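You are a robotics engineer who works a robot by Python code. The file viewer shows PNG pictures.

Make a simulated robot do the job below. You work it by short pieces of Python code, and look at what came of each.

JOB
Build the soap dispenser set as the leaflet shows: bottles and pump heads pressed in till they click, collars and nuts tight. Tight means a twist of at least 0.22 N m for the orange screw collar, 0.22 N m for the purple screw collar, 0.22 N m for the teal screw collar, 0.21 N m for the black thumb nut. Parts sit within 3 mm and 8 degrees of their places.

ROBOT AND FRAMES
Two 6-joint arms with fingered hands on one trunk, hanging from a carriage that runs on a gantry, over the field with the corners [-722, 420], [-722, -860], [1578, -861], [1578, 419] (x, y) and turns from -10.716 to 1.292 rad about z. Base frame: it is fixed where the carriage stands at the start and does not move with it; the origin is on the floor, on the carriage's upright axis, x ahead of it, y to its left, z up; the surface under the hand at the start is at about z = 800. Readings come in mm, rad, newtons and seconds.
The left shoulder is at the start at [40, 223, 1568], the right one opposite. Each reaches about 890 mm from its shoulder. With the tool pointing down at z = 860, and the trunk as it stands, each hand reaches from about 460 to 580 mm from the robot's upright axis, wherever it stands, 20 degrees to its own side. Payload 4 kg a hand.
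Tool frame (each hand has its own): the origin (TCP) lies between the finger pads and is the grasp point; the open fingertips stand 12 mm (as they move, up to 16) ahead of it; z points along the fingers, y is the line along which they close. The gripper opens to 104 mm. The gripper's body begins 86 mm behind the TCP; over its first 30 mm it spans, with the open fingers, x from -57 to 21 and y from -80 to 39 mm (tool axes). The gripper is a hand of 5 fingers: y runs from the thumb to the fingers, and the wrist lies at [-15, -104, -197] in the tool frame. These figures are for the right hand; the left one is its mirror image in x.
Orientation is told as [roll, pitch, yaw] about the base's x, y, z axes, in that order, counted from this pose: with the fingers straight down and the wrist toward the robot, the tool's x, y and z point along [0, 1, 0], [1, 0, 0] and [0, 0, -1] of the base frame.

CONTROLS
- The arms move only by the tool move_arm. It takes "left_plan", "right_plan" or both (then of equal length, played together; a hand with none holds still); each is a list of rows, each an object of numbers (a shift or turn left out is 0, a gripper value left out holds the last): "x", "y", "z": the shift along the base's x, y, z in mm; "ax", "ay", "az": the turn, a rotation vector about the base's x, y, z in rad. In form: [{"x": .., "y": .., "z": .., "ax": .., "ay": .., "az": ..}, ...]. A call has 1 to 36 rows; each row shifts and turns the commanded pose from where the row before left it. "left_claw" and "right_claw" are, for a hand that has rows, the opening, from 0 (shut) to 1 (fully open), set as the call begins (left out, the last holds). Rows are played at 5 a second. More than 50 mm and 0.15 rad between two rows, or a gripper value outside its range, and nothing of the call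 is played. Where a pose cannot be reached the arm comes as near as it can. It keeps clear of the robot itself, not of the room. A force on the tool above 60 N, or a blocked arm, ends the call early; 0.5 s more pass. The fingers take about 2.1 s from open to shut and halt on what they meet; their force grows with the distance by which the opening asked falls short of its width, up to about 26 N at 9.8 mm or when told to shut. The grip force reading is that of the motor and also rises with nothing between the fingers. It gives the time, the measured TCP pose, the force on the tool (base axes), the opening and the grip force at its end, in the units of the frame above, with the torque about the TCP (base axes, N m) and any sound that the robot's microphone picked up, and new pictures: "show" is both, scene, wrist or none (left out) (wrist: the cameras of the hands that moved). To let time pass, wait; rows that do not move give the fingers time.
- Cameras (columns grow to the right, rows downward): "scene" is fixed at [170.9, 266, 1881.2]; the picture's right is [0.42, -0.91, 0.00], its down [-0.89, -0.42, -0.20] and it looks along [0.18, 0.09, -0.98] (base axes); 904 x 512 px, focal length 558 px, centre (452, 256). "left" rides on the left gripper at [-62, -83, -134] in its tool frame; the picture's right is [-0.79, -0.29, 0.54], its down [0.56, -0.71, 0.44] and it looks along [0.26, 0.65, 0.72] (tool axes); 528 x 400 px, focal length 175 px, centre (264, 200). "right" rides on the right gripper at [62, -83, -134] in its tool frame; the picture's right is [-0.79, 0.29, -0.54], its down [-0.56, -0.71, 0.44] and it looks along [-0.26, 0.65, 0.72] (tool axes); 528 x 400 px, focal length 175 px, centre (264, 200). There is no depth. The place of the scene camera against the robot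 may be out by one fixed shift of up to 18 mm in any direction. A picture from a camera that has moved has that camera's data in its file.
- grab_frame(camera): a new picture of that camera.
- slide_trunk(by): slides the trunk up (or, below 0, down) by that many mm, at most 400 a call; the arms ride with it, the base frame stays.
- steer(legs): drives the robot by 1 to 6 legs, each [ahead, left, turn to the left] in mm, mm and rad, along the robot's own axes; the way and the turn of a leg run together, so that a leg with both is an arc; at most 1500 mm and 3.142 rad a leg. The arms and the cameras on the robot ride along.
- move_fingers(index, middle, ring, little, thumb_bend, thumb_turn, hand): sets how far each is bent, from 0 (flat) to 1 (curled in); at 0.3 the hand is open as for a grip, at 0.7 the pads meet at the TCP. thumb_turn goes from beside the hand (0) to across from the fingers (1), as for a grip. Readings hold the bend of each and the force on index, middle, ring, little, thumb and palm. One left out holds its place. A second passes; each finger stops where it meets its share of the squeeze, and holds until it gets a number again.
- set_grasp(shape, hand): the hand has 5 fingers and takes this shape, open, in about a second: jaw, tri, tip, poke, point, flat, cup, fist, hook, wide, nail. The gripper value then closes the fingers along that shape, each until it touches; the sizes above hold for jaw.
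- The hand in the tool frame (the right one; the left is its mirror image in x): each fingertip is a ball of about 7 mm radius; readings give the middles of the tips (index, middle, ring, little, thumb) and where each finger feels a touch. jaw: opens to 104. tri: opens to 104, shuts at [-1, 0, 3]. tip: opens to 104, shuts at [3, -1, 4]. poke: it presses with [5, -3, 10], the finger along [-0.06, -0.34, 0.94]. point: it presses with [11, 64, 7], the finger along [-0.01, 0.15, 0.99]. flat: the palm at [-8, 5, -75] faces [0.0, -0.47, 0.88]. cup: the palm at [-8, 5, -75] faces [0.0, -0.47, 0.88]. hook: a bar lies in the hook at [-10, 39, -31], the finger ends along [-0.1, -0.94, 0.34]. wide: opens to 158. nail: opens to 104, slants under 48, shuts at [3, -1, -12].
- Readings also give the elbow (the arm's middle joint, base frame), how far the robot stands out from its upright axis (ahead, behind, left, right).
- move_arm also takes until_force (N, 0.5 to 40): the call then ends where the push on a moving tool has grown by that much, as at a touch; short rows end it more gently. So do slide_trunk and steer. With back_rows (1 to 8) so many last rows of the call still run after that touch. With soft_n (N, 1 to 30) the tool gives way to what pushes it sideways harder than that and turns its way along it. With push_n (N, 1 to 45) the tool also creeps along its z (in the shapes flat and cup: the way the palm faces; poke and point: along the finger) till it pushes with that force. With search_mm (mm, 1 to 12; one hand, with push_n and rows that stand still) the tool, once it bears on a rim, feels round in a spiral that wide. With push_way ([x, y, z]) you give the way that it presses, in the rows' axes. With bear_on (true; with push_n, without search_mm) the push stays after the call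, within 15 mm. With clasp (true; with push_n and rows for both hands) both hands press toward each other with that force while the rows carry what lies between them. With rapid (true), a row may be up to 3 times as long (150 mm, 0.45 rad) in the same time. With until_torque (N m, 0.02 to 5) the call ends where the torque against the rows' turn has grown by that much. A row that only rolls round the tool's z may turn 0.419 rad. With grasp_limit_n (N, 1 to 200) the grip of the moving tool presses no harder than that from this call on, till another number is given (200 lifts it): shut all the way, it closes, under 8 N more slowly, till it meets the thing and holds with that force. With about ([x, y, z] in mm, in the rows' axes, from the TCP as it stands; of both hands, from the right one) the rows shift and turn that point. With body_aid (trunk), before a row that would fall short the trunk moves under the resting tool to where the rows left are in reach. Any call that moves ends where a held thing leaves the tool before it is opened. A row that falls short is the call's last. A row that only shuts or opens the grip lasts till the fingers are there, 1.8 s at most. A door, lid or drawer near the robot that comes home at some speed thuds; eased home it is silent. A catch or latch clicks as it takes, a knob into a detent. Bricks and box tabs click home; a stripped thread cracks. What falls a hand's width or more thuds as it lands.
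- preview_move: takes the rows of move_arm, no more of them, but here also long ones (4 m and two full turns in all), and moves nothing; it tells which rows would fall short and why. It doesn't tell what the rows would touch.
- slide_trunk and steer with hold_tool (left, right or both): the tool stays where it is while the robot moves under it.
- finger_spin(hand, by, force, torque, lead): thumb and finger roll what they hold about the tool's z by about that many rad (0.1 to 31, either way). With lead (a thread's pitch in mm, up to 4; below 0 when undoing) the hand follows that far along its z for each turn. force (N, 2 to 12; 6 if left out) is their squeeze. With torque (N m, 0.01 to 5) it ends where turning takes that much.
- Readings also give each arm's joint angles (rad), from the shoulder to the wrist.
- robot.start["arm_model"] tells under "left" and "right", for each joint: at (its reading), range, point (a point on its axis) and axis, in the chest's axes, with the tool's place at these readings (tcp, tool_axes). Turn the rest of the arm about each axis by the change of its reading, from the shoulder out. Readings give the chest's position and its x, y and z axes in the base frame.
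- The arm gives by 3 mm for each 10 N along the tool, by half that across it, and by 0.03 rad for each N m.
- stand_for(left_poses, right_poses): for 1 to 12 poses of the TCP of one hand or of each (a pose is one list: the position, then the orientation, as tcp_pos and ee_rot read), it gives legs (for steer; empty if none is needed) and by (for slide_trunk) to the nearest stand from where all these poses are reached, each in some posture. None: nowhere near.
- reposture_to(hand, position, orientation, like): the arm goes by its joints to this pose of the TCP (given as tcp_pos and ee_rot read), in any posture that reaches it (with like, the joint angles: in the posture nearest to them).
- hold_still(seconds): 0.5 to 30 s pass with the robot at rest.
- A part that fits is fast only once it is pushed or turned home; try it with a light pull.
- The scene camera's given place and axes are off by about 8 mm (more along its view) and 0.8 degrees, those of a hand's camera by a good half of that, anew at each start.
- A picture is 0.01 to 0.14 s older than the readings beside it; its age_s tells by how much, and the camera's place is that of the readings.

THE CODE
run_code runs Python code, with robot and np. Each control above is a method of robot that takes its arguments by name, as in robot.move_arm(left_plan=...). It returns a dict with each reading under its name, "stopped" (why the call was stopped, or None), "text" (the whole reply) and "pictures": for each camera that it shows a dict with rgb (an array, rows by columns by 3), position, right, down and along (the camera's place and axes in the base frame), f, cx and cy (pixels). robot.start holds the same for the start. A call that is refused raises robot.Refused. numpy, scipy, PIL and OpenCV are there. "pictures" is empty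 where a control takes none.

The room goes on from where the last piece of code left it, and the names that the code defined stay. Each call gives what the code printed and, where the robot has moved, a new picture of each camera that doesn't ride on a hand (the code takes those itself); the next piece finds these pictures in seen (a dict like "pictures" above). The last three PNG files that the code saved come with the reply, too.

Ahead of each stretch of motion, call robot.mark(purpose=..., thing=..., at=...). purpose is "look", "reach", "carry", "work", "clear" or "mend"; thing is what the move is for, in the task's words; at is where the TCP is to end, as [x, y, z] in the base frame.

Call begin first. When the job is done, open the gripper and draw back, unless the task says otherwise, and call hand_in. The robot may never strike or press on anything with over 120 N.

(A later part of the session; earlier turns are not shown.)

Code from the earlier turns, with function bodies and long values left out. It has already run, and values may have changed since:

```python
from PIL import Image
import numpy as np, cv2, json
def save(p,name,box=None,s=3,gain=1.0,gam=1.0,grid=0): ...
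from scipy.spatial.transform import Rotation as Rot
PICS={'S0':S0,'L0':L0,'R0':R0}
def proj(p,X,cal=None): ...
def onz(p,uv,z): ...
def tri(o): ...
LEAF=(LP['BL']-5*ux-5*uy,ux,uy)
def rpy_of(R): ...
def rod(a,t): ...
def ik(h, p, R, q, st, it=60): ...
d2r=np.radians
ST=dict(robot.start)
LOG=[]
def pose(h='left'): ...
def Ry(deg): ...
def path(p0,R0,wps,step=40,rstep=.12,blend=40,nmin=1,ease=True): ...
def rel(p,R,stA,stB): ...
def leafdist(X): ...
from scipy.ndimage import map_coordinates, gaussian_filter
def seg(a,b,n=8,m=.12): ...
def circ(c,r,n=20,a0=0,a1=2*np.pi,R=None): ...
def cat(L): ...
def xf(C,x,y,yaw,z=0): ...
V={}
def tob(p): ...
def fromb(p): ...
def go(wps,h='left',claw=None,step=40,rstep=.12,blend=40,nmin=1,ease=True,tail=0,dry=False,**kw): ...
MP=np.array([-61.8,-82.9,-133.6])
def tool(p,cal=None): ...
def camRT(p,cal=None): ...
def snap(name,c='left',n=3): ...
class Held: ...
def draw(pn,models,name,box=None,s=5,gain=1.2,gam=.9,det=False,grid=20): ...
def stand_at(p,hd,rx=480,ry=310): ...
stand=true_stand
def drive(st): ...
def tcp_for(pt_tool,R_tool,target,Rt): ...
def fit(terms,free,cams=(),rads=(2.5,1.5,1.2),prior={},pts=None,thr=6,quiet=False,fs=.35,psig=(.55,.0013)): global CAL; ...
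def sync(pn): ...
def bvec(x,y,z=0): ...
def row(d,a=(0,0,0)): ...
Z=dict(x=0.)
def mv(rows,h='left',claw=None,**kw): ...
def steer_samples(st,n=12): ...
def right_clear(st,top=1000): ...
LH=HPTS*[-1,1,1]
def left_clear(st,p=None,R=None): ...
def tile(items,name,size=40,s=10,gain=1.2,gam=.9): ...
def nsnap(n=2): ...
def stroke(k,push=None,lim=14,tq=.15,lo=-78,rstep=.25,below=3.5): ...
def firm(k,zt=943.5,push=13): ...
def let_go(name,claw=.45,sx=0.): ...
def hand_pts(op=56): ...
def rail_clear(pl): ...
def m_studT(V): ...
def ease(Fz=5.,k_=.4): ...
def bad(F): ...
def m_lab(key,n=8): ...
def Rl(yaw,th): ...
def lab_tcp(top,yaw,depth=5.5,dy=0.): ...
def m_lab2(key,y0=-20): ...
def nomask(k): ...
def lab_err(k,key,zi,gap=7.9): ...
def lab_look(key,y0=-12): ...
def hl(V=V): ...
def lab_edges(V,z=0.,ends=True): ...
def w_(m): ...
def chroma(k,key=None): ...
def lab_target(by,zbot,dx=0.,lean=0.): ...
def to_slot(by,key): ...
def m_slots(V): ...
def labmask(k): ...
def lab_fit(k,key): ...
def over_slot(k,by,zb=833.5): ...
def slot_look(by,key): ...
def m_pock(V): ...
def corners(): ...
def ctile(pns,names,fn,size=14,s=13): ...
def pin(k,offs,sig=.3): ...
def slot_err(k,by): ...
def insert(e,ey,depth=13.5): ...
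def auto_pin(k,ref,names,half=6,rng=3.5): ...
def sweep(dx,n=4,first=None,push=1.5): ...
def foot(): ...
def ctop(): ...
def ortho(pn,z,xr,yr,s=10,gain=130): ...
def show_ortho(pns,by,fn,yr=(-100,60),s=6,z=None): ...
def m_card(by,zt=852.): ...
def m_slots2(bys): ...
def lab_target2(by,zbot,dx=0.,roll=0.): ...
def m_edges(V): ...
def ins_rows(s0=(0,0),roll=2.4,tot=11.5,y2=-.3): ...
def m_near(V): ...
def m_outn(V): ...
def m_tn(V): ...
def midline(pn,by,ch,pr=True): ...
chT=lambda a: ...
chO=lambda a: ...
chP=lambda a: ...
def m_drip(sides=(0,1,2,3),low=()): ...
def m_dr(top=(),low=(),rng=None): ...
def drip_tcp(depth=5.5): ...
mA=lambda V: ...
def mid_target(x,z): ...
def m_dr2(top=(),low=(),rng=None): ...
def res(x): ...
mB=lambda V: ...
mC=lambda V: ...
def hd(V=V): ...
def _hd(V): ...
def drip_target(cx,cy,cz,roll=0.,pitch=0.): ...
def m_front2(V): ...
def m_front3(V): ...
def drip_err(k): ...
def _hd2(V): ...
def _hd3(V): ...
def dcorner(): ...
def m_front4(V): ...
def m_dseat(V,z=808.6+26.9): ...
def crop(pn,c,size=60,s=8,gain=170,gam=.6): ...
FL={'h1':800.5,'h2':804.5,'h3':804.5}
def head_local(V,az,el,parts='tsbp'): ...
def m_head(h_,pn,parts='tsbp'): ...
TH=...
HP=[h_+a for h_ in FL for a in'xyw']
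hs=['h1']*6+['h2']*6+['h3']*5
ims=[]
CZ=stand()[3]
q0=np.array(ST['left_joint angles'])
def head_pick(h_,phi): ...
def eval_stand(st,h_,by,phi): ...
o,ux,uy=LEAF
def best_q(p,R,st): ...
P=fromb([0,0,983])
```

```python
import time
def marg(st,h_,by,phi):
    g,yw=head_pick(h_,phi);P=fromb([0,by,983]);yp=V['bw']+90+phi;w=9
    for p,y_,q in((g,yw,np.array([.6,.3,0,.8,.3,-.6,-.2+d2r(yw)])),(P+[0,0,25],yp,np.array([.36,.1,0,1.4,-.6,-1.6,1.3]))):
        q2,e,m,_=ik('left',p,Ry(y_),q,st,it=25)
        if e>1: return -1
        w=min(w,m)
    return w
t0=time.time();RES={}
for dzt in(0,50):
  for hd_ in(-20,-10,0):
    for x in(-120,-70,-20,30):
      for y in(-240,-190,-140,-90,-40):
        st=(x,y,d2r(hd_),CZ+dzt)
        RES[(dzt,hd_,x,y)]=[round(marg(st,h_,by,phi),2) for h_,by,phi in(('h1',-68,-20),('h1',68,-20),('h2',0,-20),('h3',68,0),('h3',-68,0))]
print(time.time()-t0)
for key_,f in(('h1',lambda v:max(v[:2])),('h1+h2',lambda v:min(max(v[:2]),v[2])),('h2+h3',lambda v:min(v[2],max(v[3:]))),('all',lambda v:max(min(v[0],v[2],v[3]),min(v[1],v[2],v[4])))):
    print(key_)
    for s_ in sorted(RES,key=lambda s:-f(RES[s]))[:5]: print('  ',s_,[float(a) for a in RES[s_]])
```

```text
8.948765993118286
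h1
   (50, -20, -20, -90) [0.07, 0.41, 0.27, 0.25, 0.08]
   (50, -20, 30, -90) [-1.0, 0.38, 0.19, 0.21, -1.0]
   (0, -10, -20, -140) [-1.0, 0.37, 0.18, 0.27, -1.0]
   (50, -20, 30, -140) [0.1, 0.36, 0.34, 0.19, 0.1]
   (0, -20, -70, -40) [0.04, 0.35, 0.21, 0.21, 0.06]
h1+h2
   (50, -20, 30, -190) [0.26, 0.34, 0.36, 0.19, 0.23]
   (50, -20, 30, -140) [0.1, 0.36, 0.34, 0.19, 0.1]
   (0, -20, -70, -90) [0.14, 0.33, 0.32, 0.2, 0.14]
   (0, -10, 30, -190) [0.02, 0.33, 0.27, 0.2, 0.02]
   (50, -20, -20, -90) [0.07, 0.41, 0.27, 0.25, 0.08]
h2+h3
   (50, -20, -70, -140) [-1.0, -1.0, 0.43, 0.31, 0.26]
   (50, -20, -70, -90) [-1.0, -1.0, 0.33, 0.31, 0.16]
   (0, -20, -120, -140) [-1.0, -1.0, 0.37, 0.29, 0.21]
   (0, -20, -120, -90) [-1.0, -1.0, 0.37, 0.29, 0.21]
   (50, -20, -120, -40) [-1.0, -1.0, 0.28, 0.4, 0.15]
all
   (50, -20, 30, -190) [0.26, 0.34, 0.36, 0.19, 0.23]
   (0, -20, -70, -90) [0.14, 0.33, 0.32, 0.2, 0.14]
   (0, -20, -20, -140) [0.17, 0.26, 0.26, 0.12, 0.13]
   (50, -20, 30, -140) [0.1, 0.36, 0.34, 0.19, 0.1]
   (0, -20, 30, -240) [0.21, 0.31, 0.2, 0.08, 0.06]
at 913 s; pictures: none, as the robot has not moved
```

```python
V.update(gy=290.,gx=303.,gz=815.,gyw=0.,gxw=0.)
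def m_rimR(x0,x1,off): return lambda V:seg((x0,V['gy']+off+V['gyw']*(x0-527)/57.3,V['gz']),(x1,V['gy']+off+V['gyw']*(x1-527)/57.3,V['gz']),10,0)
def m_rimF(y0,y1,off): return lambda V:seg((V['gx']+off+V['gxw']*(y0-482)/57.3,y0,V['gz']),(V['gx']+off+V['gxw']*(y1-482)/57.3,y1,V['gz']),10,0)
# rays through the rim's bright crest, picked automatically near the model line
def crest(pn,m,rad=4):
    p=PICS[pn];X,T=m(V);u=proj(p,X);t=proj(p,X+T)-u;t/=np.linalg.norm(t,axis=1)[:,None];n=np.c_[-t[:,1],t[:,0]];s=np.arange(-rad,rad,.1)
    Q=u[:,None]+s[None,:,None]*n[:,None];g=map_coordinates(p['f32'][...,1]-.6*p['f32'][...,0],[Q[...,1],Q[...,0]],order=3)
    return u,n,s,g
ims=[]
for pn,m,c in(('L26',m_rimR(540,575,0),(555,290,815)),('L160',m_rimR(500,575,0),(555,290,815)),('L34',m_rimR(490,540,0),(527,290,815)),('L141',m_rimF(460,520,0),(303,482,815)),('L14',m_rimF(440,520,0),(303,482,815)),('L177',m_rimF(310,400,0),(303,330,815))):
    ims.append((pn,[m],c))
tile(ims,'a.png',size=60,s=8,gain=1.4,gam=.8)
print(sorted({round(l['chest_pos'][2],-1) for l in LOG if 'chest_pos' in l}) if 'chest_pos' in LOG[-1] else [a for a in LOG[-1] if 'chest' in a])
RES={}
for dzt in(0,50):
  for hd_ in(-25,-15,-5):
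    for x in(-170,-120,-70,-20):
      for y in(-260,-210,-160,-110,-60):
        st=(x,y,d2r(hd_),CZ+dzt)
        RES[(dzt,hd_,x,y)]=[round(marg(st,h_,by,phi),2) for h_,by,phi in(('h1',-68,-25),('h2',0,14),('h3',68,12),('h2',68,14),('h3',0,12))]
for key_,f in(('h2',lambda v:v[1]),('h3',lambda v:v[2]),('h2+h3',lambda v:max(min(v[1:3]),min(v[3:]))),('all',lambda v:min(v[0],max(min(v[1:3]),min(v[3:]))))):
    print(key_)
    for s_ in sorted(RES,key=lambda s:-f(RES[s]))[:4]: print('  ',s_,[float(a) for a in RES[s_]])
```

```text
['chest position', 'chest axes']
h2
   (0, -15, -170, -110) [-1.0, 0.33, 0.44, 0.44, 0.33]
   (50, -25, -170, -60) [-1.0, 0.33, 0.41, 0.41, 0.34]
   (50, -15, -120, -110) [-1.0, 0.3, 0.4, 0.39, 0.3]
   (0, -15, -170, -60) [-1.0, 0.26, 0.37, 0.3, 0.26]
h3
   (0, -15, -170, -210) [-1.0, -1.0, 0.5, -1.0, 0.36]
   (0, -15, -170, -160) [-1.0, -1.0, 0.47, -1.0, 0.35]
   (0, -15, -170, -110) [-1.0, 0.33, 0.44, 0.44, 0.33]
   (50, -25, -170, -160) [-1.0, -1.0, 0.44, -1.0, 0.33]
h2+h3
   (50, -25, -170, -60) [-1.0, 0.33, 0.41, 0.41, 0.34]
   (0, -15, -170, -110) [-1.0, 0.33, 0.44, 0.44, 0.33]
   (50, -15, -120, -110) [-1.0, 0.3, 0.4, 0.39, 0.3]
   (0, -5, -70, -210) [-1.0, 0.26, 0.33, 0.32, 0.27]
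all
   (50, -25, -20, -60) [0.1, 0.06, 0.08, 0.07, 0.08]
   (50, -25, -20, -110) [0.22, 0.04, 0.08, 0.06, 0.06]
   (0, -25, -70, -60) [0.17, 0.0, 0.04, 0.02, 0.02]
   (0, -25, -70, -110) [0.3, -1.0, 0.03, 0.02, 0.0]
at 913 s; pictures: t.png, a.png
```

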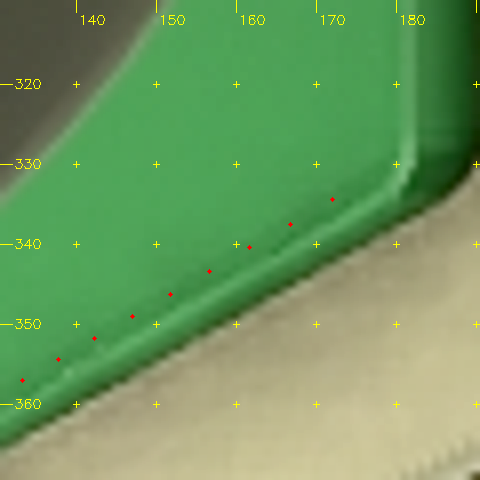

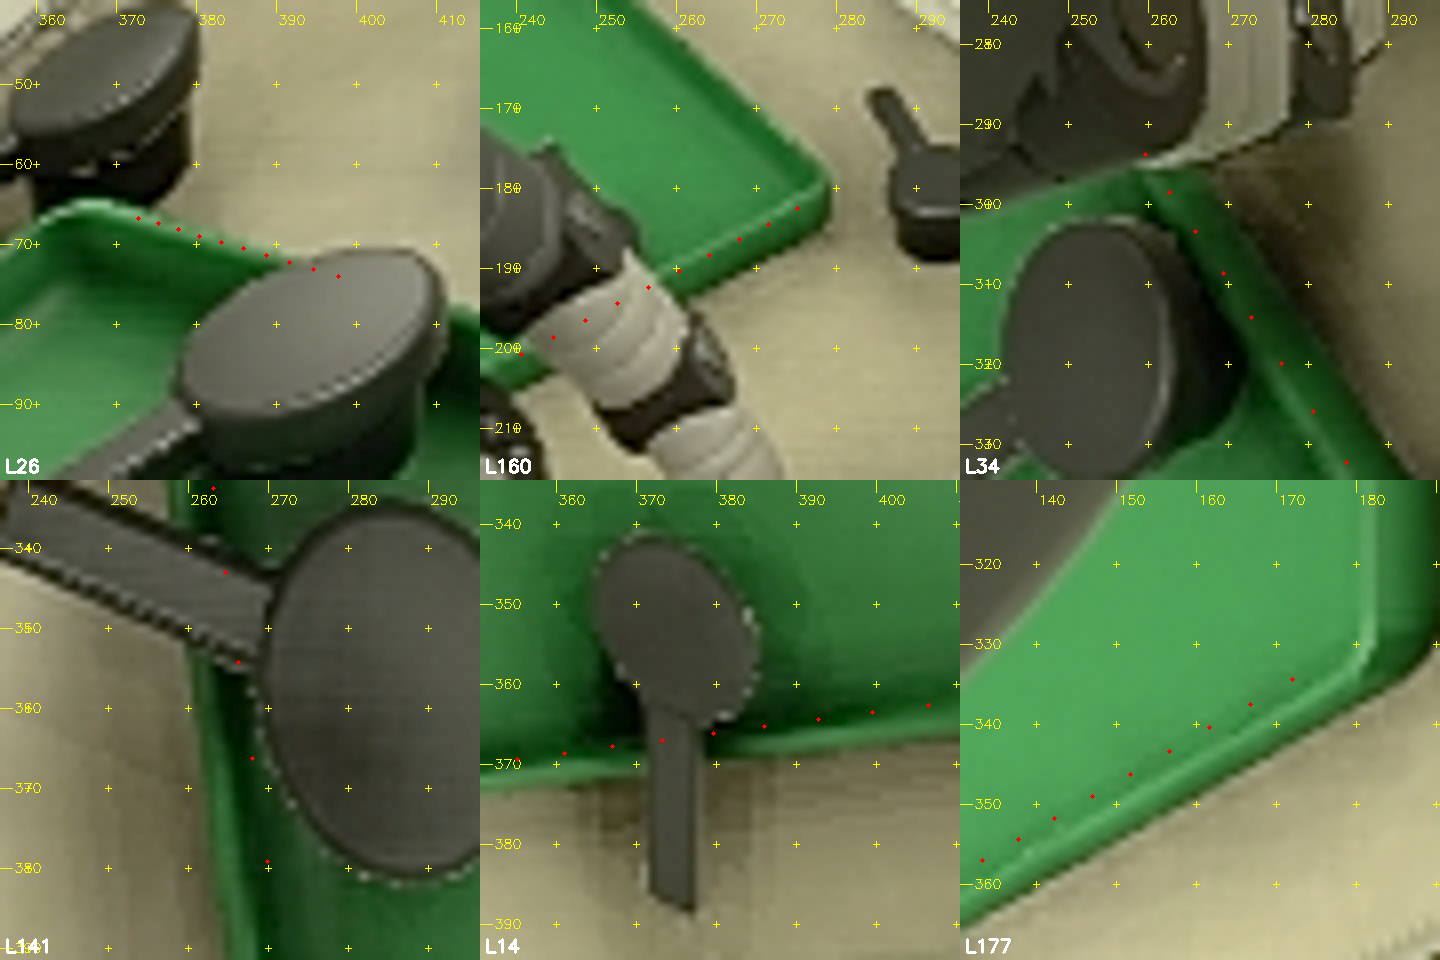

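```python
AX=np.array([1.7,1.0,0.])
def head_tcp(h_,phi):
    yw=V[h_+'w']-90+phi;R=Ry(yw);return np.array([V[h_+'x'],V[h_+'y'],FL[h_]+V['aH']-.6])-R@AX,R
h_='h1';phi=15.
g,Rg=head_tcp(h_,phi)
SP=(-170.,-120.,d2r(-15),CZ);st=(-75.,-85.,d2r(-15),CZ)
print('pick',best_q(g,Rg,st)[0],'place',[round(best_q(fromb([0,b,983+dz]),Ry(V['bw']+90+phi),SP)[0],2) for b in(-68,0,68) for dz in(0,30)],'h2',best_q(*head_tcp('h2',17),SP)[0],'h3',best_q(*head_tcp('h3',8),SP)[0])
p0,R0_=pose();pr=p0+bvec(-38,8)+[0,0,58];Rr_=rel(g,Rg,st,stand())[1]
way=[rel(pr,Rr_,stand(),s) for s in steer_samples(st)]
print([tob(w[0])[:2].round().tolist() for w in way],way[-1][0]);left_clear(st,pr,Rr_);right_clear(st,990)
go([(p0+[0,0,18],None),(pr,Rr_)],dry=True)
```

```text
pick 0.817709120705024 place [np.float64(0.24), np.float64(0.23), np.float64(0.35), np.float64(0.33), np.float64(0.31), np.float64(0.44)] h2 0.504791517622243 h3 1.0192866064091273
[[-122.0, 5.0], [-121.0, 25.0], [-120.0, 45.0], [-118.0, 65.0], [-117.0, 85.0], [-115.0, 105.0], [-114.0, 125.0], [-112.0, 145.0], [-110.0, 165.0], [-108.0, 185.0], [-106.0, 205.0], [-104.0, 225.0]] [524.07 295.76 897.6 ]
left: leaflet 105 way [[427.0, 97.0], [444.0, 133.0], [461.0, 170.0], [478.0, 206.0], [496.0, 242.0], [515.0, 278.0]] [524. 296. 898.]
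right hand: to assembly 437, to leaflet 625, end [ 238. -592.  996.] lowest 961.0
left n=6 err=0.0 margin=0.96 maxjump=0.23 q=[-0.01  0.65  1.55  0.48 -0.92  0.28] elbow=[   4.   92. 1116.] elbow max y=92 min z=1116
at 913 s; pictures: none, as the robot has not moved
```

```python
mv([row([0,0,4]),row([0,0,8])])
go([(p0+bvec(-8,0)+[0,0,30],None),(pr,Rr_)],claw=.36,step=18,blend=10)
robot.mark(purpose='reach',thing='pump head',at=g.tolist())
drive(st)
go([(g+[-12,4,55],Rg),(g+[0,0,24],None)],step=22,blend=14,tail=1)
k=nsnap(3);print(ST['left_fingertips'])
draw(k,[m_head(h_,k)],'a.png',(220,190,330,300),s=8,gain=1.5,gam=.75)
```

```text
t914.2 stop=None p=[458.4  75.8 851.3] rpy=[  0.1  -7.2 -25.4] F=[-0.7, 0.3, 0.1] M=[-0.01, 0.0, -0.01] w=6.2 gf=0.0 ff=[0.1, 0.0, 0.1, 0.0, 0.0, 0.1]
   left joints allow a turn about the tool's z of: [0.698, -2.618]
t916.0 stop=None p=[426.6  97.  897.3] rpy=[-0.3  0.1  1.1] F=[0.3, 0.0, -0.8] M=[0.0, 0.03, 0.02] w=35.9 gf=0.2 ff=[0.1, 0.1, 0.1, 0.0, 0.0, 0.0]
   left joints allow a turn about the tool's z of: [1.571, -2.443]
t918.0 stop=None p=[524.9 296.2 897. ] rpy=[-0.1  0.1 -2.2] F=[0.2, 0.1, -1.0] M=[0.0, -0.01, -0.02] w=35.9 gf=0.0 ff=[0.0, 0.0, 0.0, 0.0, 0.0, 0.1]
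   stand [ -74.6   -85.3    -0.26 1390.4 ] wanted [ -75.    -85.     -0.26 1390.8 ]
t919.7 stop=None p=[604.6 270.8 843.2] rpy=[-0.3  0.1 -1.7] F=[-0.3, -0.5, -0.4] M=[0.02, -0.02, -0.01] w=35.9 gf=0.1 ff=[0.0, 0.0, 0.1, 0.0, 0.0, 0.0]
   left joints allow a turn about the tool's z of: [0.698, -1.396]
[[-8.0, 26.2, 3.6], [10.0, 25.7, 4.3], [26.2, -7.2, -56.3], [42.6, -8.8, -61.9], [0.5, -26.1, 4.0]]
a.png box [220, 190, 330, 300] s 8
at 920 s; pictures: scene, a.png
```

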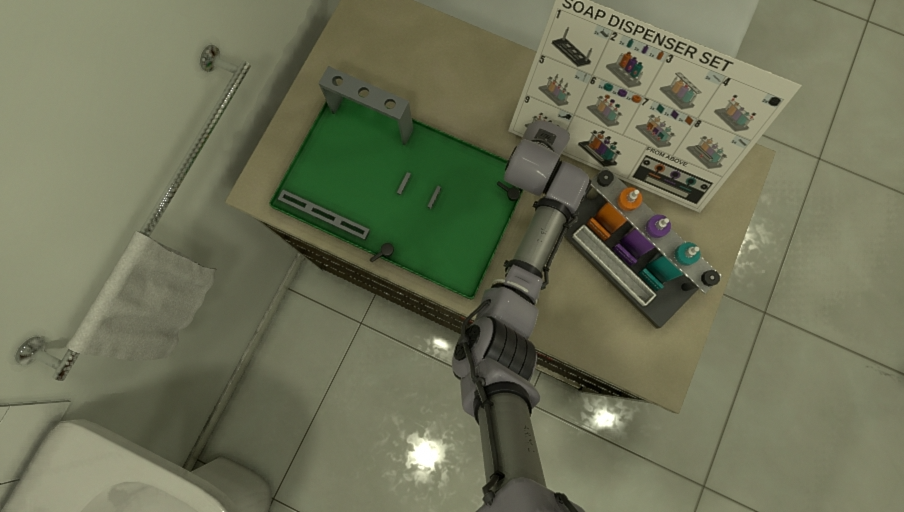

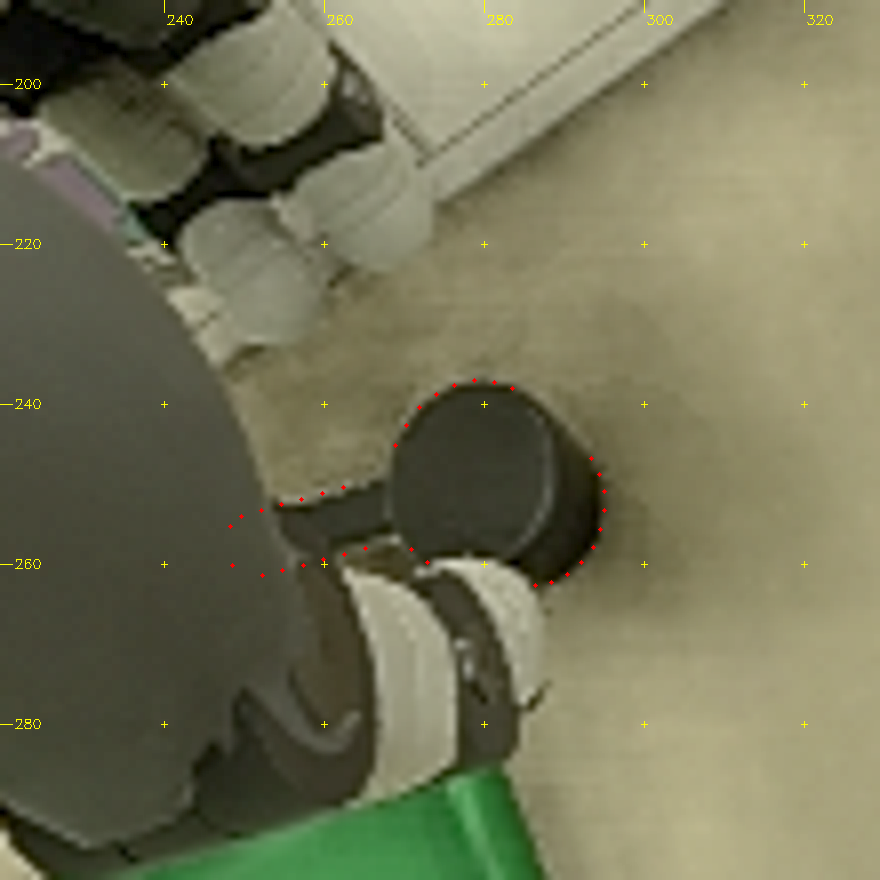

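```python
def thumbmask(k,dy=0,dx=0):
    p=PICS[k];m=np.zeros((400,528),np.uint8)
    cv2.fillPoly(m,[np.array([(0,150),(225,195),(244,225),(252+dx,241),(257+dx,257+dy),(270+dx,258+dy),(280+dx,257+dy),(288+dx,262+dy),(290+dx,280+dy),(280,295),(0,400)],np.int32)],1);p['mask']=m;p.pop('mask2',None)
def head_look(h_,k,parts='tsbp',yaw=False):
    thumbmask(k);ks=[h_+'x',h_+'y']+([h_+'w'] if yaw else [])
    fit([(k,m_head(h_,k,parts))],ks,rads=(2,1.3,1.2),thr=5,prior={ks[0]:2,ks[1]:2,h_+'w':2})
    tp,tR=tool(PICS[k]);q=tR.T@(np.array([V[h_+'x'],V[h_+'y'],FL[h_]+V['aH']])-tp);print('head top in tool',q.round(2));return q
head_look(h_,k)
g,Rg=head_tcp(h_,phi)
sync(k);p0,_=pose();d=g-p0
mv([row([d[0]*.7,d[1]*.7,-5]),row([0,0,-7]),row([0,0,-7]),row([0,0,d[2]+19]),Z],until_force=3)
k=nsnap(3);q=head_look(h_,k)
draw(k,[m_head(h_,k)],'a.png',(220,190,330,300),s=8,gain=1.5,gam=.75)
```

```text
h1x=604.52(0.19), h1y=274.00(0.27)
L187:19:0.15
head top in tool [ 2.22  0.51 24.04]
t921.1 stop=None p=[603.9 270.9 819.1] rpy=[-0.3  0.1 -1.7] F=[-0.4, -1.0, 0.4] M=[0.01, -0.03, -0.01] w=35.9 gf=0.0 ff=[0.0, 0.1, 0.0, 0.1, 0.0, 0.0]
   left joints allow a turn about the tool's z of: [0.524, -1.222]
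h1x=604.45(0.31), h1y=273.47(0.25)
L188:11:0.17
head top in tool [ 2.84  1.04 -1.  ]
a.png box [220, 190, 330, 300] s 8
at 921 s; pictures: scene, a.png
```

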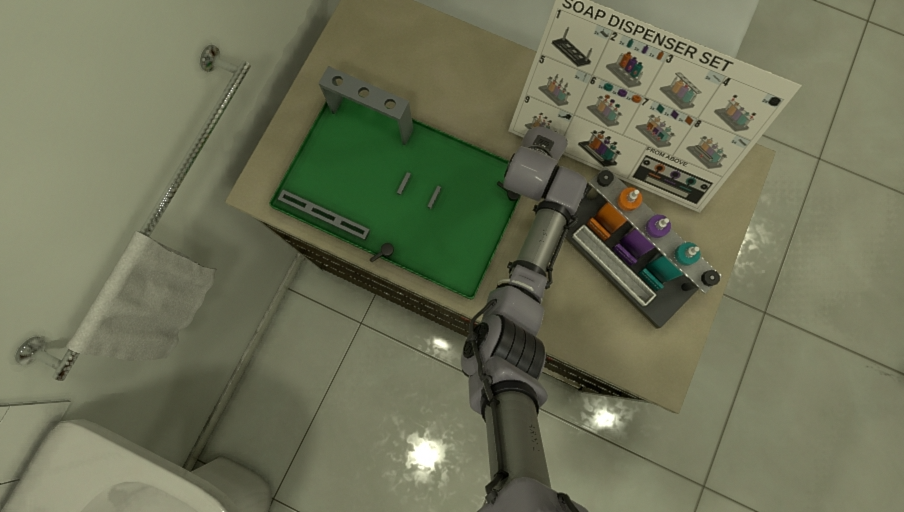

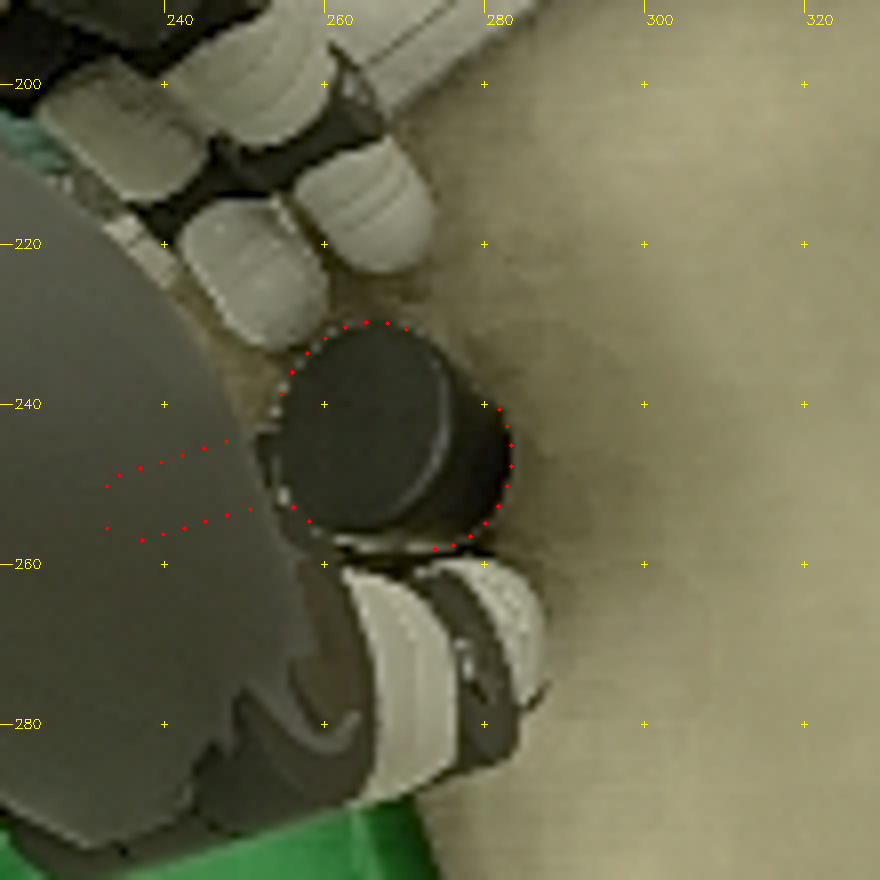

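```python
R=pose()[1];s=R@np.array([(q[0]-AX[0])*.7,(q[1]-AX[1])*.7,0]);s[2]=.3
mv([row(s),Z,Z,Z,Z],claw=0,grasp_limit_n=24)
print(ST['left_fingertips'])
k=nsnap(3);thumbmask(k,-6,2)
fit([(k,m_head(h_,k))],[h_+'x',h_+'y'],rads=(2,1.3,1.2),thr=5,prior={h_+'x':2,h_+'y':2})
tp,tR=tool(PICS[k]);q=tR.T@(np.array([V[h_+'x'],V[h_+'y'],FL[h_]+V['aH']])-tp);print(q)
draw(k,[m_head(h_,k)],'a.png',(230,200,310,280),s=11,gain=1.7,gam=.7)
```

```text
t923.9 stop=None p=[605.3 271.8 819.7] rpy=[-0.3  0.  -1.7] F=[0.3, 0.0, 1.9] M=[0.02, -0.01, -0.01] w=15.8 gf=17.0 ff=[8.7, 9.9, 0.0, 0.0, 16.0, 0.1]
   left_mean force: [0.02, 0.04, 1.03]
   left_touch: [[-4.3, 11.4, 5.5], [8.2, 12.9, 4.2], -, -, [0.8, -10.9, 3.1]]
   right_mean force: [0.04, -0.12, 0.03]
   left joints allow a turn about the tool's z of: [0.524, -1.222]
[[-7.6, 15.9, 3.7], [10.0, 15.4, 4.8], [27.2, -5.4, -66.2], [42.2, -8.0, -70.2], [0.5, -15.7, 2.7]]
h1x=606.58(0.26), h1y=274.05(0.26)
L189:13:0.15
[2.4  1.82 0.3 ]
a.png box [230, 200, 310, 280] s 11
at 924 s; pictures: scene, a.png
```

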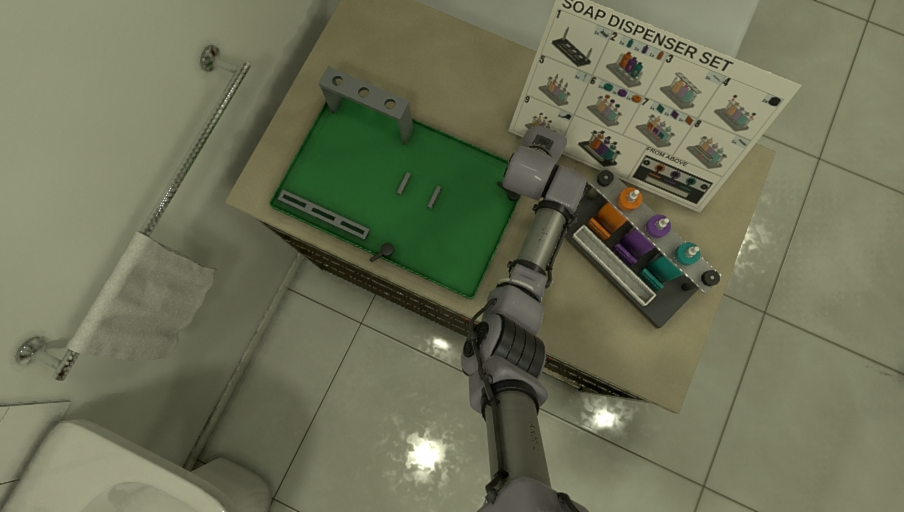

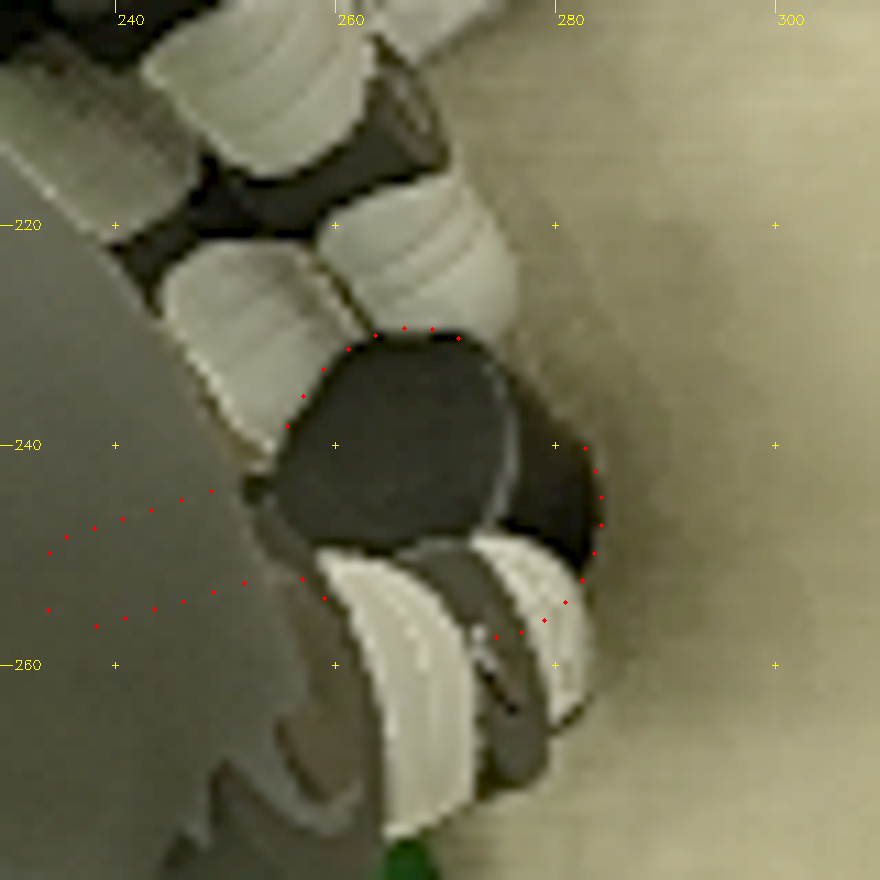

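```python
V.update(hx=q[0],hy=q[1],hz=0.,hw=phi,hrx=0.,hry=0.)
def hh(V=V):
    "underside centre and axes of the held head in tool axes"
    Rr=Rot.from_rotvec(d2r([V['hrx'],V['hry'],0])).as_matrix()@rod([0,0,1],d2r(V['hw']))@np.diag([1.,-1,-1])
    return np.array([V['hx'],V['hy'],V['hz']+4])-Rr@[0,0,V['aH']-4],Rr
def HHm(parts='tb'):
    b,Rr=hh();d=Rr.T@(MP-b);az=np.arctan2(d[1],d[0])
    def f(V):
        H=V['aH'];L=[circ((0,0,0),V['ar'],12,az-1.3,az+.55)]
        if 't' in parts: L.append(circ((0,0,H-.8),V['aR']-.5,8,az-1.35,az+.3))
        if 's' in parts:
            a=az-np.pi/2;c,s=np.cos(a),np.sin(a);L.append(seg((V['aR']*c,V['aR']*s,H-6),(V['aR']*c,V['aR']*s,H-2),3,0))
        X,T=cat(L);b,Rr=hh(V);return X@Rr.T+b,T@Rr.T
    return Held(f)
STEM=976.8
def head_target(key,by,zb,dyaw=0.):
    b,Rr=hh();return tcp_for(b,Rr,fromb([V[key+'x'],by+V[key+'y'],zb]),rod([0,0,1],d2r(V['bw']+180+dyaw)))
key,by='qT',-68.
pt,Rt=head_target(key,by,STEM+28);print(pt,np.degrees(rpy_of(Rt)))
robot.mark(purpose='carry',thing='pump head',at=head_target(key,by,STEM-10)[0].tolist())
p0,R0_=pose();p1,R1=rel(pt+[-4,6,8],Rt,SP,stand());print(p1)
wps=[(p0+[0,0,25],None),(p0+[-8,0,120],None),(np.array([590,225,1030.]),Ry(30)),(p1,R1)]
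pl=go(wps,step=30,blend=35,dry=True)
print('leaflet',min(leafdist(p+LH@R.T) for p,R in pl[3:]),[(tob(p).round().tolist()) for p,R in pl[2:10]])
right_clear(SP,1000)
```

```text
[ 515.67  -17.7  1023.92] [ 0.   0.  83.5]
[ 607.58   21.97 1031.52]
left n=18 err=0.0 margin=0.21 maxjump=0.17 q=[ 0.88 -0.17  0.77 -0.74 -1.8   1.74] elbow=[ 278.   -8. 1197.] elbow max y=260 min z=1103
leaflet 51.9930342279754 [[-24.0, 232.0, 891.0], [-26.0, 230.0, 920.0], [-26.0, 224.0, 948.0], [-24.0, 215.0, 970.0], [-22.0, 205.0, 988.0], [-20.0, 196.0, 1007.0], [-16.0, 183.0, 1022.0], [-8.0, 166.0, 1029.0]]
right hand: to assembly 439, to leaflet 626, end [ 144. -628.  997.] lowest 961.0
at 924 s; pictures: none, as the robot has not moved
```

```python
go(wps,step=30,blend=35)
drive(SP)
go([(pt,Rt)],step=8,tail=1)
k=nsnap(3);nomask(k);snap('S190','scene',4)
def m_stem(key,by,k,parts='sbc'):
    t=camRT(PICS[k])[1];c0=fromb([0,by,0]);az=np.arctan2(t[1]-c0[1],t[0]-c0[0])-d2r(V['bw'])
    def f(V):
        x,y=V[key+'x'],by+V[key+'y'];L=[]
        if 's' in parts: L.append(circ((x,y,STEM-.3),3.8,10))
        for s_ in(-1,1):
            a=az+s_*np.pi/2*.96;c,s=np.cos(a),np.sin(a)
            if 'l' in parts: L.append(seg((x+4*c,y+4*s,963),(x+4*c,y+4*s,974),4,0))
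            if 'b' in parts: L.append(seg((x+6.7*c,y+6.7*s,948),(x+6.7*c,y+6.7*s,957),4,0))
        if 'c' in parts: L.append(circ((x,y,946.4),V['cRR'],14,az-1.9,az+1.2))
        return xf(cat(L),V['bx'],V['by'],V['bw'])
    return f
V['cRR']=19.3
draw(k,[m_stem(key,by,k,'slbc'),HHm()],'a.png',(235,205,345,305),s=9,gain=1.4,gam=.75)
save(PICS['S190'],'b.png',(620,200,760,320),s=7,gain=1.5,gam=.8,grid=20)
```

```text
t927.9 stop=None p=[ 602.3   21.6 1028.6] rpy=[ 0.2 -0.5 83.2] F=[0.2, -0.2, 0.1] M=[0.02, -0.06, 0.01] w=14.6 gf=16.6 ff=[10.2, 11.6, 0.0, 0.0, 18.3, 0.0]
   left_touch: [[-3.8, 11.2, 4.0], [7.4, 12.3, 4.2], -, -, [0.9, -11.3, 3.1]]
   left joints allow a turn about the tool's z of: [3.491, -0.349]
t929.5 stop=None p=[ 506.   -11.7 1029. ] rpy=[ 0.2 -0.3 83.9] F=[0.7, 0.1, 0.4] M=[-0.04, -0.02, -0.02] w=15.7 gf=17.0 ff=[8.6, 10.3, 0.0, 0.1, 15.8, 0.1]
   left_touch: [[-4.0, 12.3, 3.8], [8.2, 11.7, 4.2], -, -, [0.3, -10.3, 4.1]]
   stand [-170.5  -120.6    -0.26 1390.5 ] wanted [-170.   -120.     -0.26 1390.8 ]
t931.2 stop=None p=[ 517.1  -16.2 1024.5] rpy=[-0.1  0.3 83.2] F=[-0.2, 0.1, -1.0] M=[-0.01, -0.02, 0.01] w=15.7 gf=16.7 ff=[8.5, 10.4, 0.0, 0.0, 15.7, 0.0]
   left_touch: [[-3.7, 11.2, 4.2], [7.0, 12.2, 4.0], -, -, [0.9, -11.4, 4.5]]
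   left joints allow a turn about the tool's z of: [3.316, -0.175]
a.png box [235, 205, 345, 305] s 9
at 931 s; pictures: scene, a.png, b.png
```

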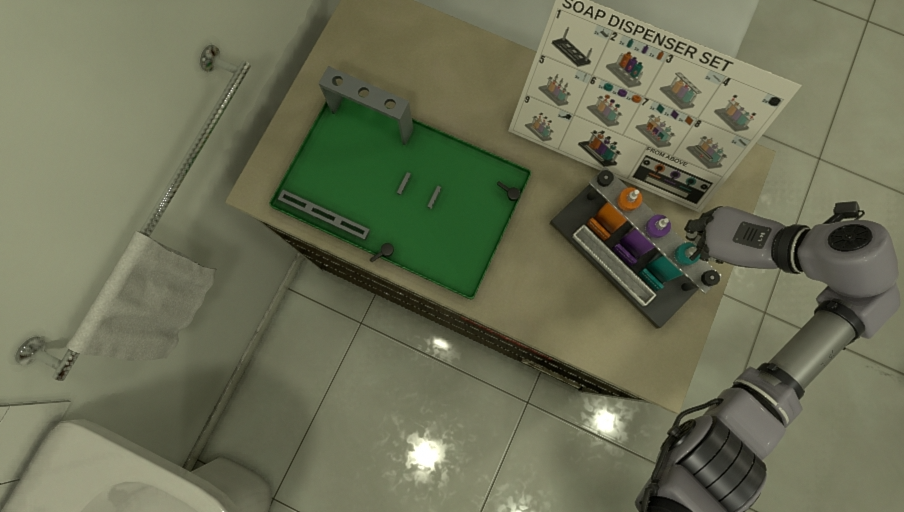

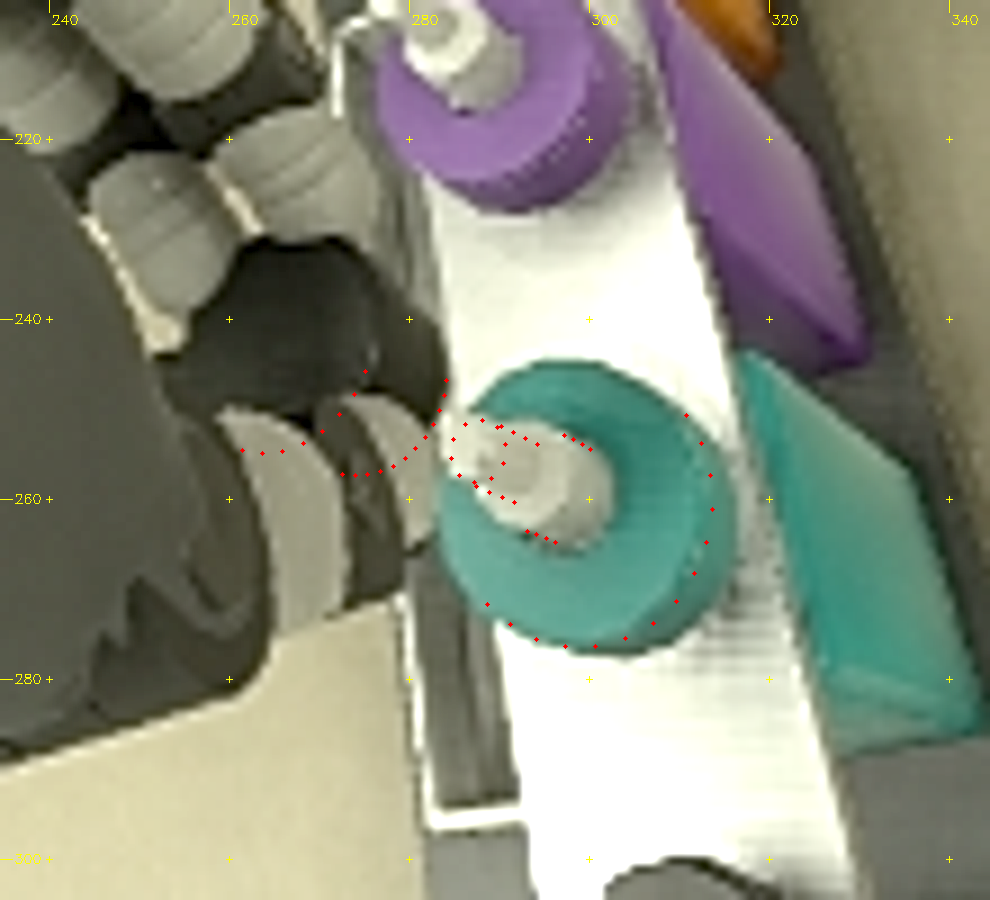

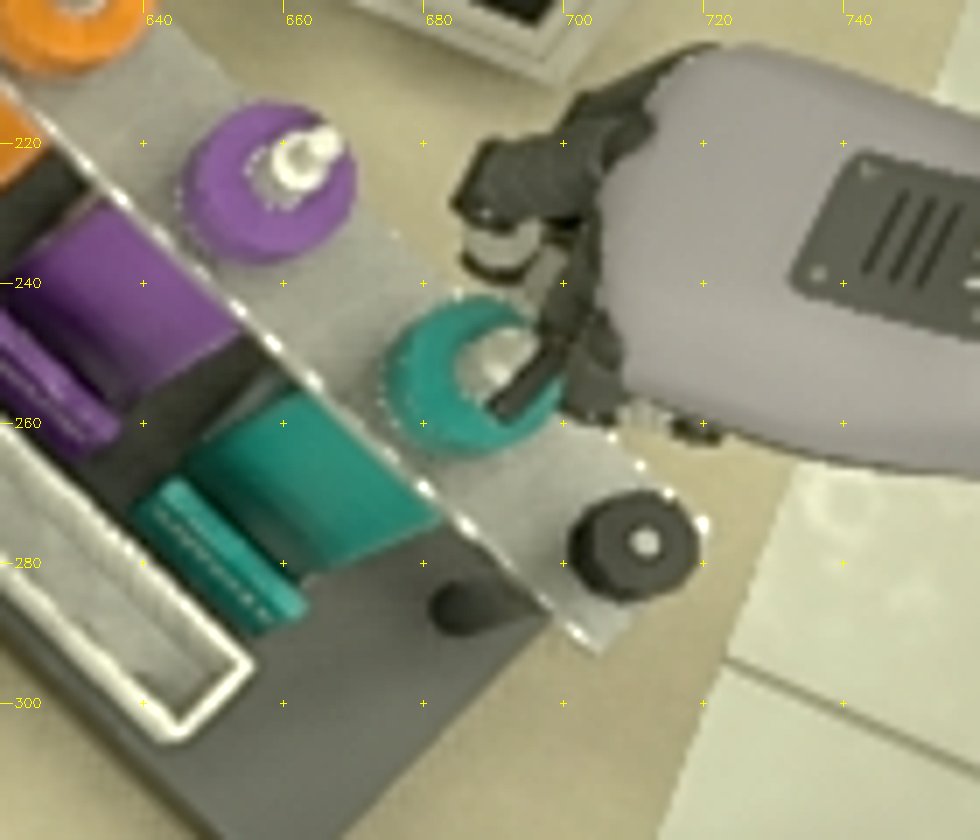

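```python
print({a:round(float(V[a]),2) for a in V if a[0] in'uc' and len(a)<4})
def HHm(parts='tb'):
    b,Rr=hh();d=Rr.T@(MP-b);az=np.arctan2(d[1],d[0])
    def f(V):
        H=V['aH'];L=[circ((0,0,0),V['ar'],10,az-.05,az+1.45)]
        if 't' in parts: L.append(circ((0,0,H-.8),V['aR']-.5,8,az-.2,az+1.2))
        if 's' in parts:
            a=az+np.pi/2;c,s=np.cos(a),np.sin(a);L.append(seg((V['aR']*c,V['aR']*s,H-7),(V['aR']*c,V['aR']*s,H-3),3,0))
        X,T=cat(L);b,Rr=hh(V);return X@Rr.T+b,T@Rr.T
    return Held(f)
def m_spout(pn,sc):
    def f(V):
        tp,tR=tool(PICS[pn]);b,Rr=hh(V);H=V['aH'];zt=H-V['asz']-1.5;w=V['aw']
        X,T=cat([seg((24,-w,zt),(37,-w,zt),6,0),seg((24,w,zt),(37,w,zt),6,0),seg((V['aL'],-2,zt-2),(V['aL'],2,zt-2),2,0)])
        return (X@Rr.T+b)@tR.T+tp,T@Rr.T@tR.T
    return f
tile([(k,[HHm('tsb')],pose()[0]+[0,0,-10]),('L189',[HHm('tsb')],(606,274,810)),('S190',[m_spout(k,0),m_stem('qP',0,'S190','sc'),m_stem('qT',-68,'S190','c')],fromb([0,-55,985]))],'a.png',size=60,s=10,gain=1.8,gam=.7)
```

```text
{'cPx': 705.46, 'cPy': 641.29, 'cPz': 816.43, 'cTx': 402.37, 'cTy': 794.56, 'cTz': 816.63, 'cOx': 401.34, 'cOy': 708.84, 'cOz': 821.08, 'cr': 7.51, 'cR': 19.36, 'ur': 4.19, 'uR': 13.26, 'uh': 13.8, 'ux': 551.72, 'u1y': 579.87, 'u2y': 634.91, 'u3y': 689.98, 'ch': 15.89, 'ctz': 946.41, 'cRR': 19.3}
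at 931 s; pictures: t.png, a.png
```

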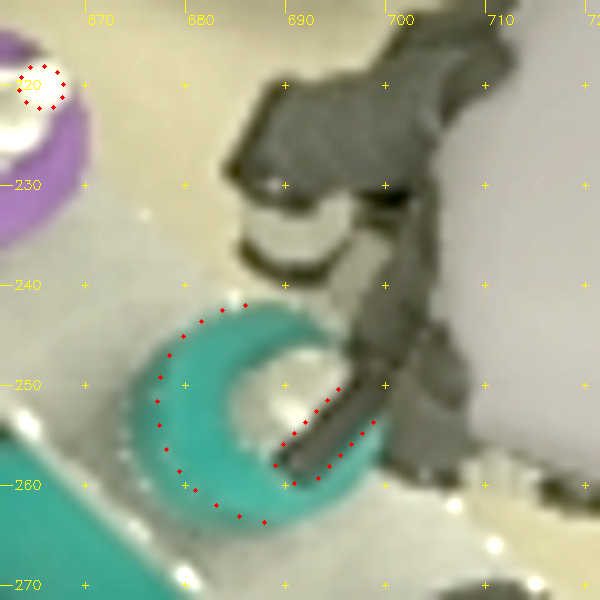

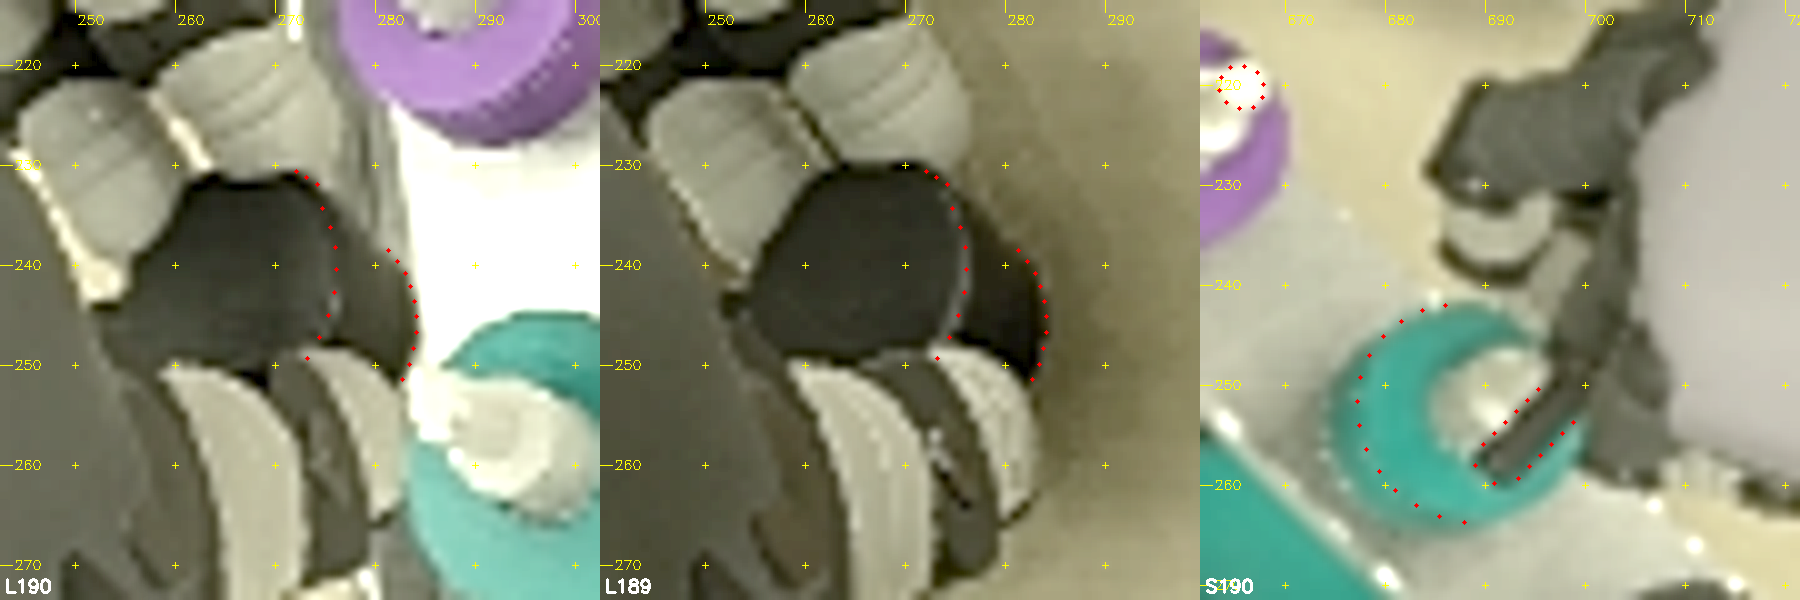

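```python
def m_col(key,by,k,far=True):
    t=camRT(PICS[k])[1];c=fromb([0,by,0]);az=np.arctan2(t[1]-c[1],t[0]-c[0])-d2r(V['bw'])
    def f(V):
        c=lambda z:(V[key+'x'],by+V[key+'y'],z);L=[circ(c(V['ctz']-V['ch']),V['cR'],12,az-1.2,az+1.5)]
        L.append(circ(c(V['ctz']),V['cR'],6,az+3.9,az+4.75))
        if far: L.append(circ(c(V['ctz']),V['cR'],5,az+1.65,az+2.3))
        return xf(cat(L),V['bx'],V['by'],V['bw'])
    return f
def head_err(k,key,by):
    tp,tR=tool(PICS[k]);b,Rr=hh();e=tob(tp+tR@b)-[V[key+'x'],by+V[key+'y'],STEM];Rw=rod([0,0,1],-d2r(V['bw']))@tR@Rr
    print('underside from stem top',e.round(2),'spout',(np.degrees(np.arctan2(-Rw[1,0],-Rw[0,0]))).round(1),'tilt',np.degrees(Rw[:2,2]).round(2));return e
def grip_fit(k):
    nomask(k);fit([(k,HHm('b'))],['hx','hy'],rads=(1.3,1.2),thr=6,prior=dict(hx=.7,hy=.7))
h0=(V['hx'],V['hy'])
nomask('L189');fit([('L189',HHm('b'))],['hx','hy'],rads=(1.3,1.2),thr=4,prior=dict(hx=.7,hy=.7))
grip_fit(k)
fit([(k,m_col(key,by,k)),(k,m_stem(key,by,k,'b')),(k,m_col('qP',0,k,False))],[],(k,),rads=(1.8,1.3,1.2),thr=5,psig=(1.,.0013))
e=head_err(k,key,by)
draw(k,[m_col(key,by,k),m_stem(key,by,k,'slb'),m_col('qP',0,k,False),m_stem('qP',0,k,'s'),HHm('b')],'a.png',(250,190,330,285),s=11,gain=1.0,gam=1.1)
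```

```text
hx=2.39(0.21), hy=1.85(0.37)
L189:10:0.13
hx=2.07(0.23), hy=1.56(0.38)
L190:10:0.13
L190 [ 1.28 -0.98 -0.57] [-0.01 -0.01 -0.02] sd [0.26 0.34 0.73]
L190:22:0.12 L190:8:0.63 L190:18:0.21
underside from stem top [ 2.36  1.28 28.22] spout -0.3 tilt [-0.13  0.27]
a.png box [250, 190, 330, 285] s 11
at 931 s; pictures: a.png
```

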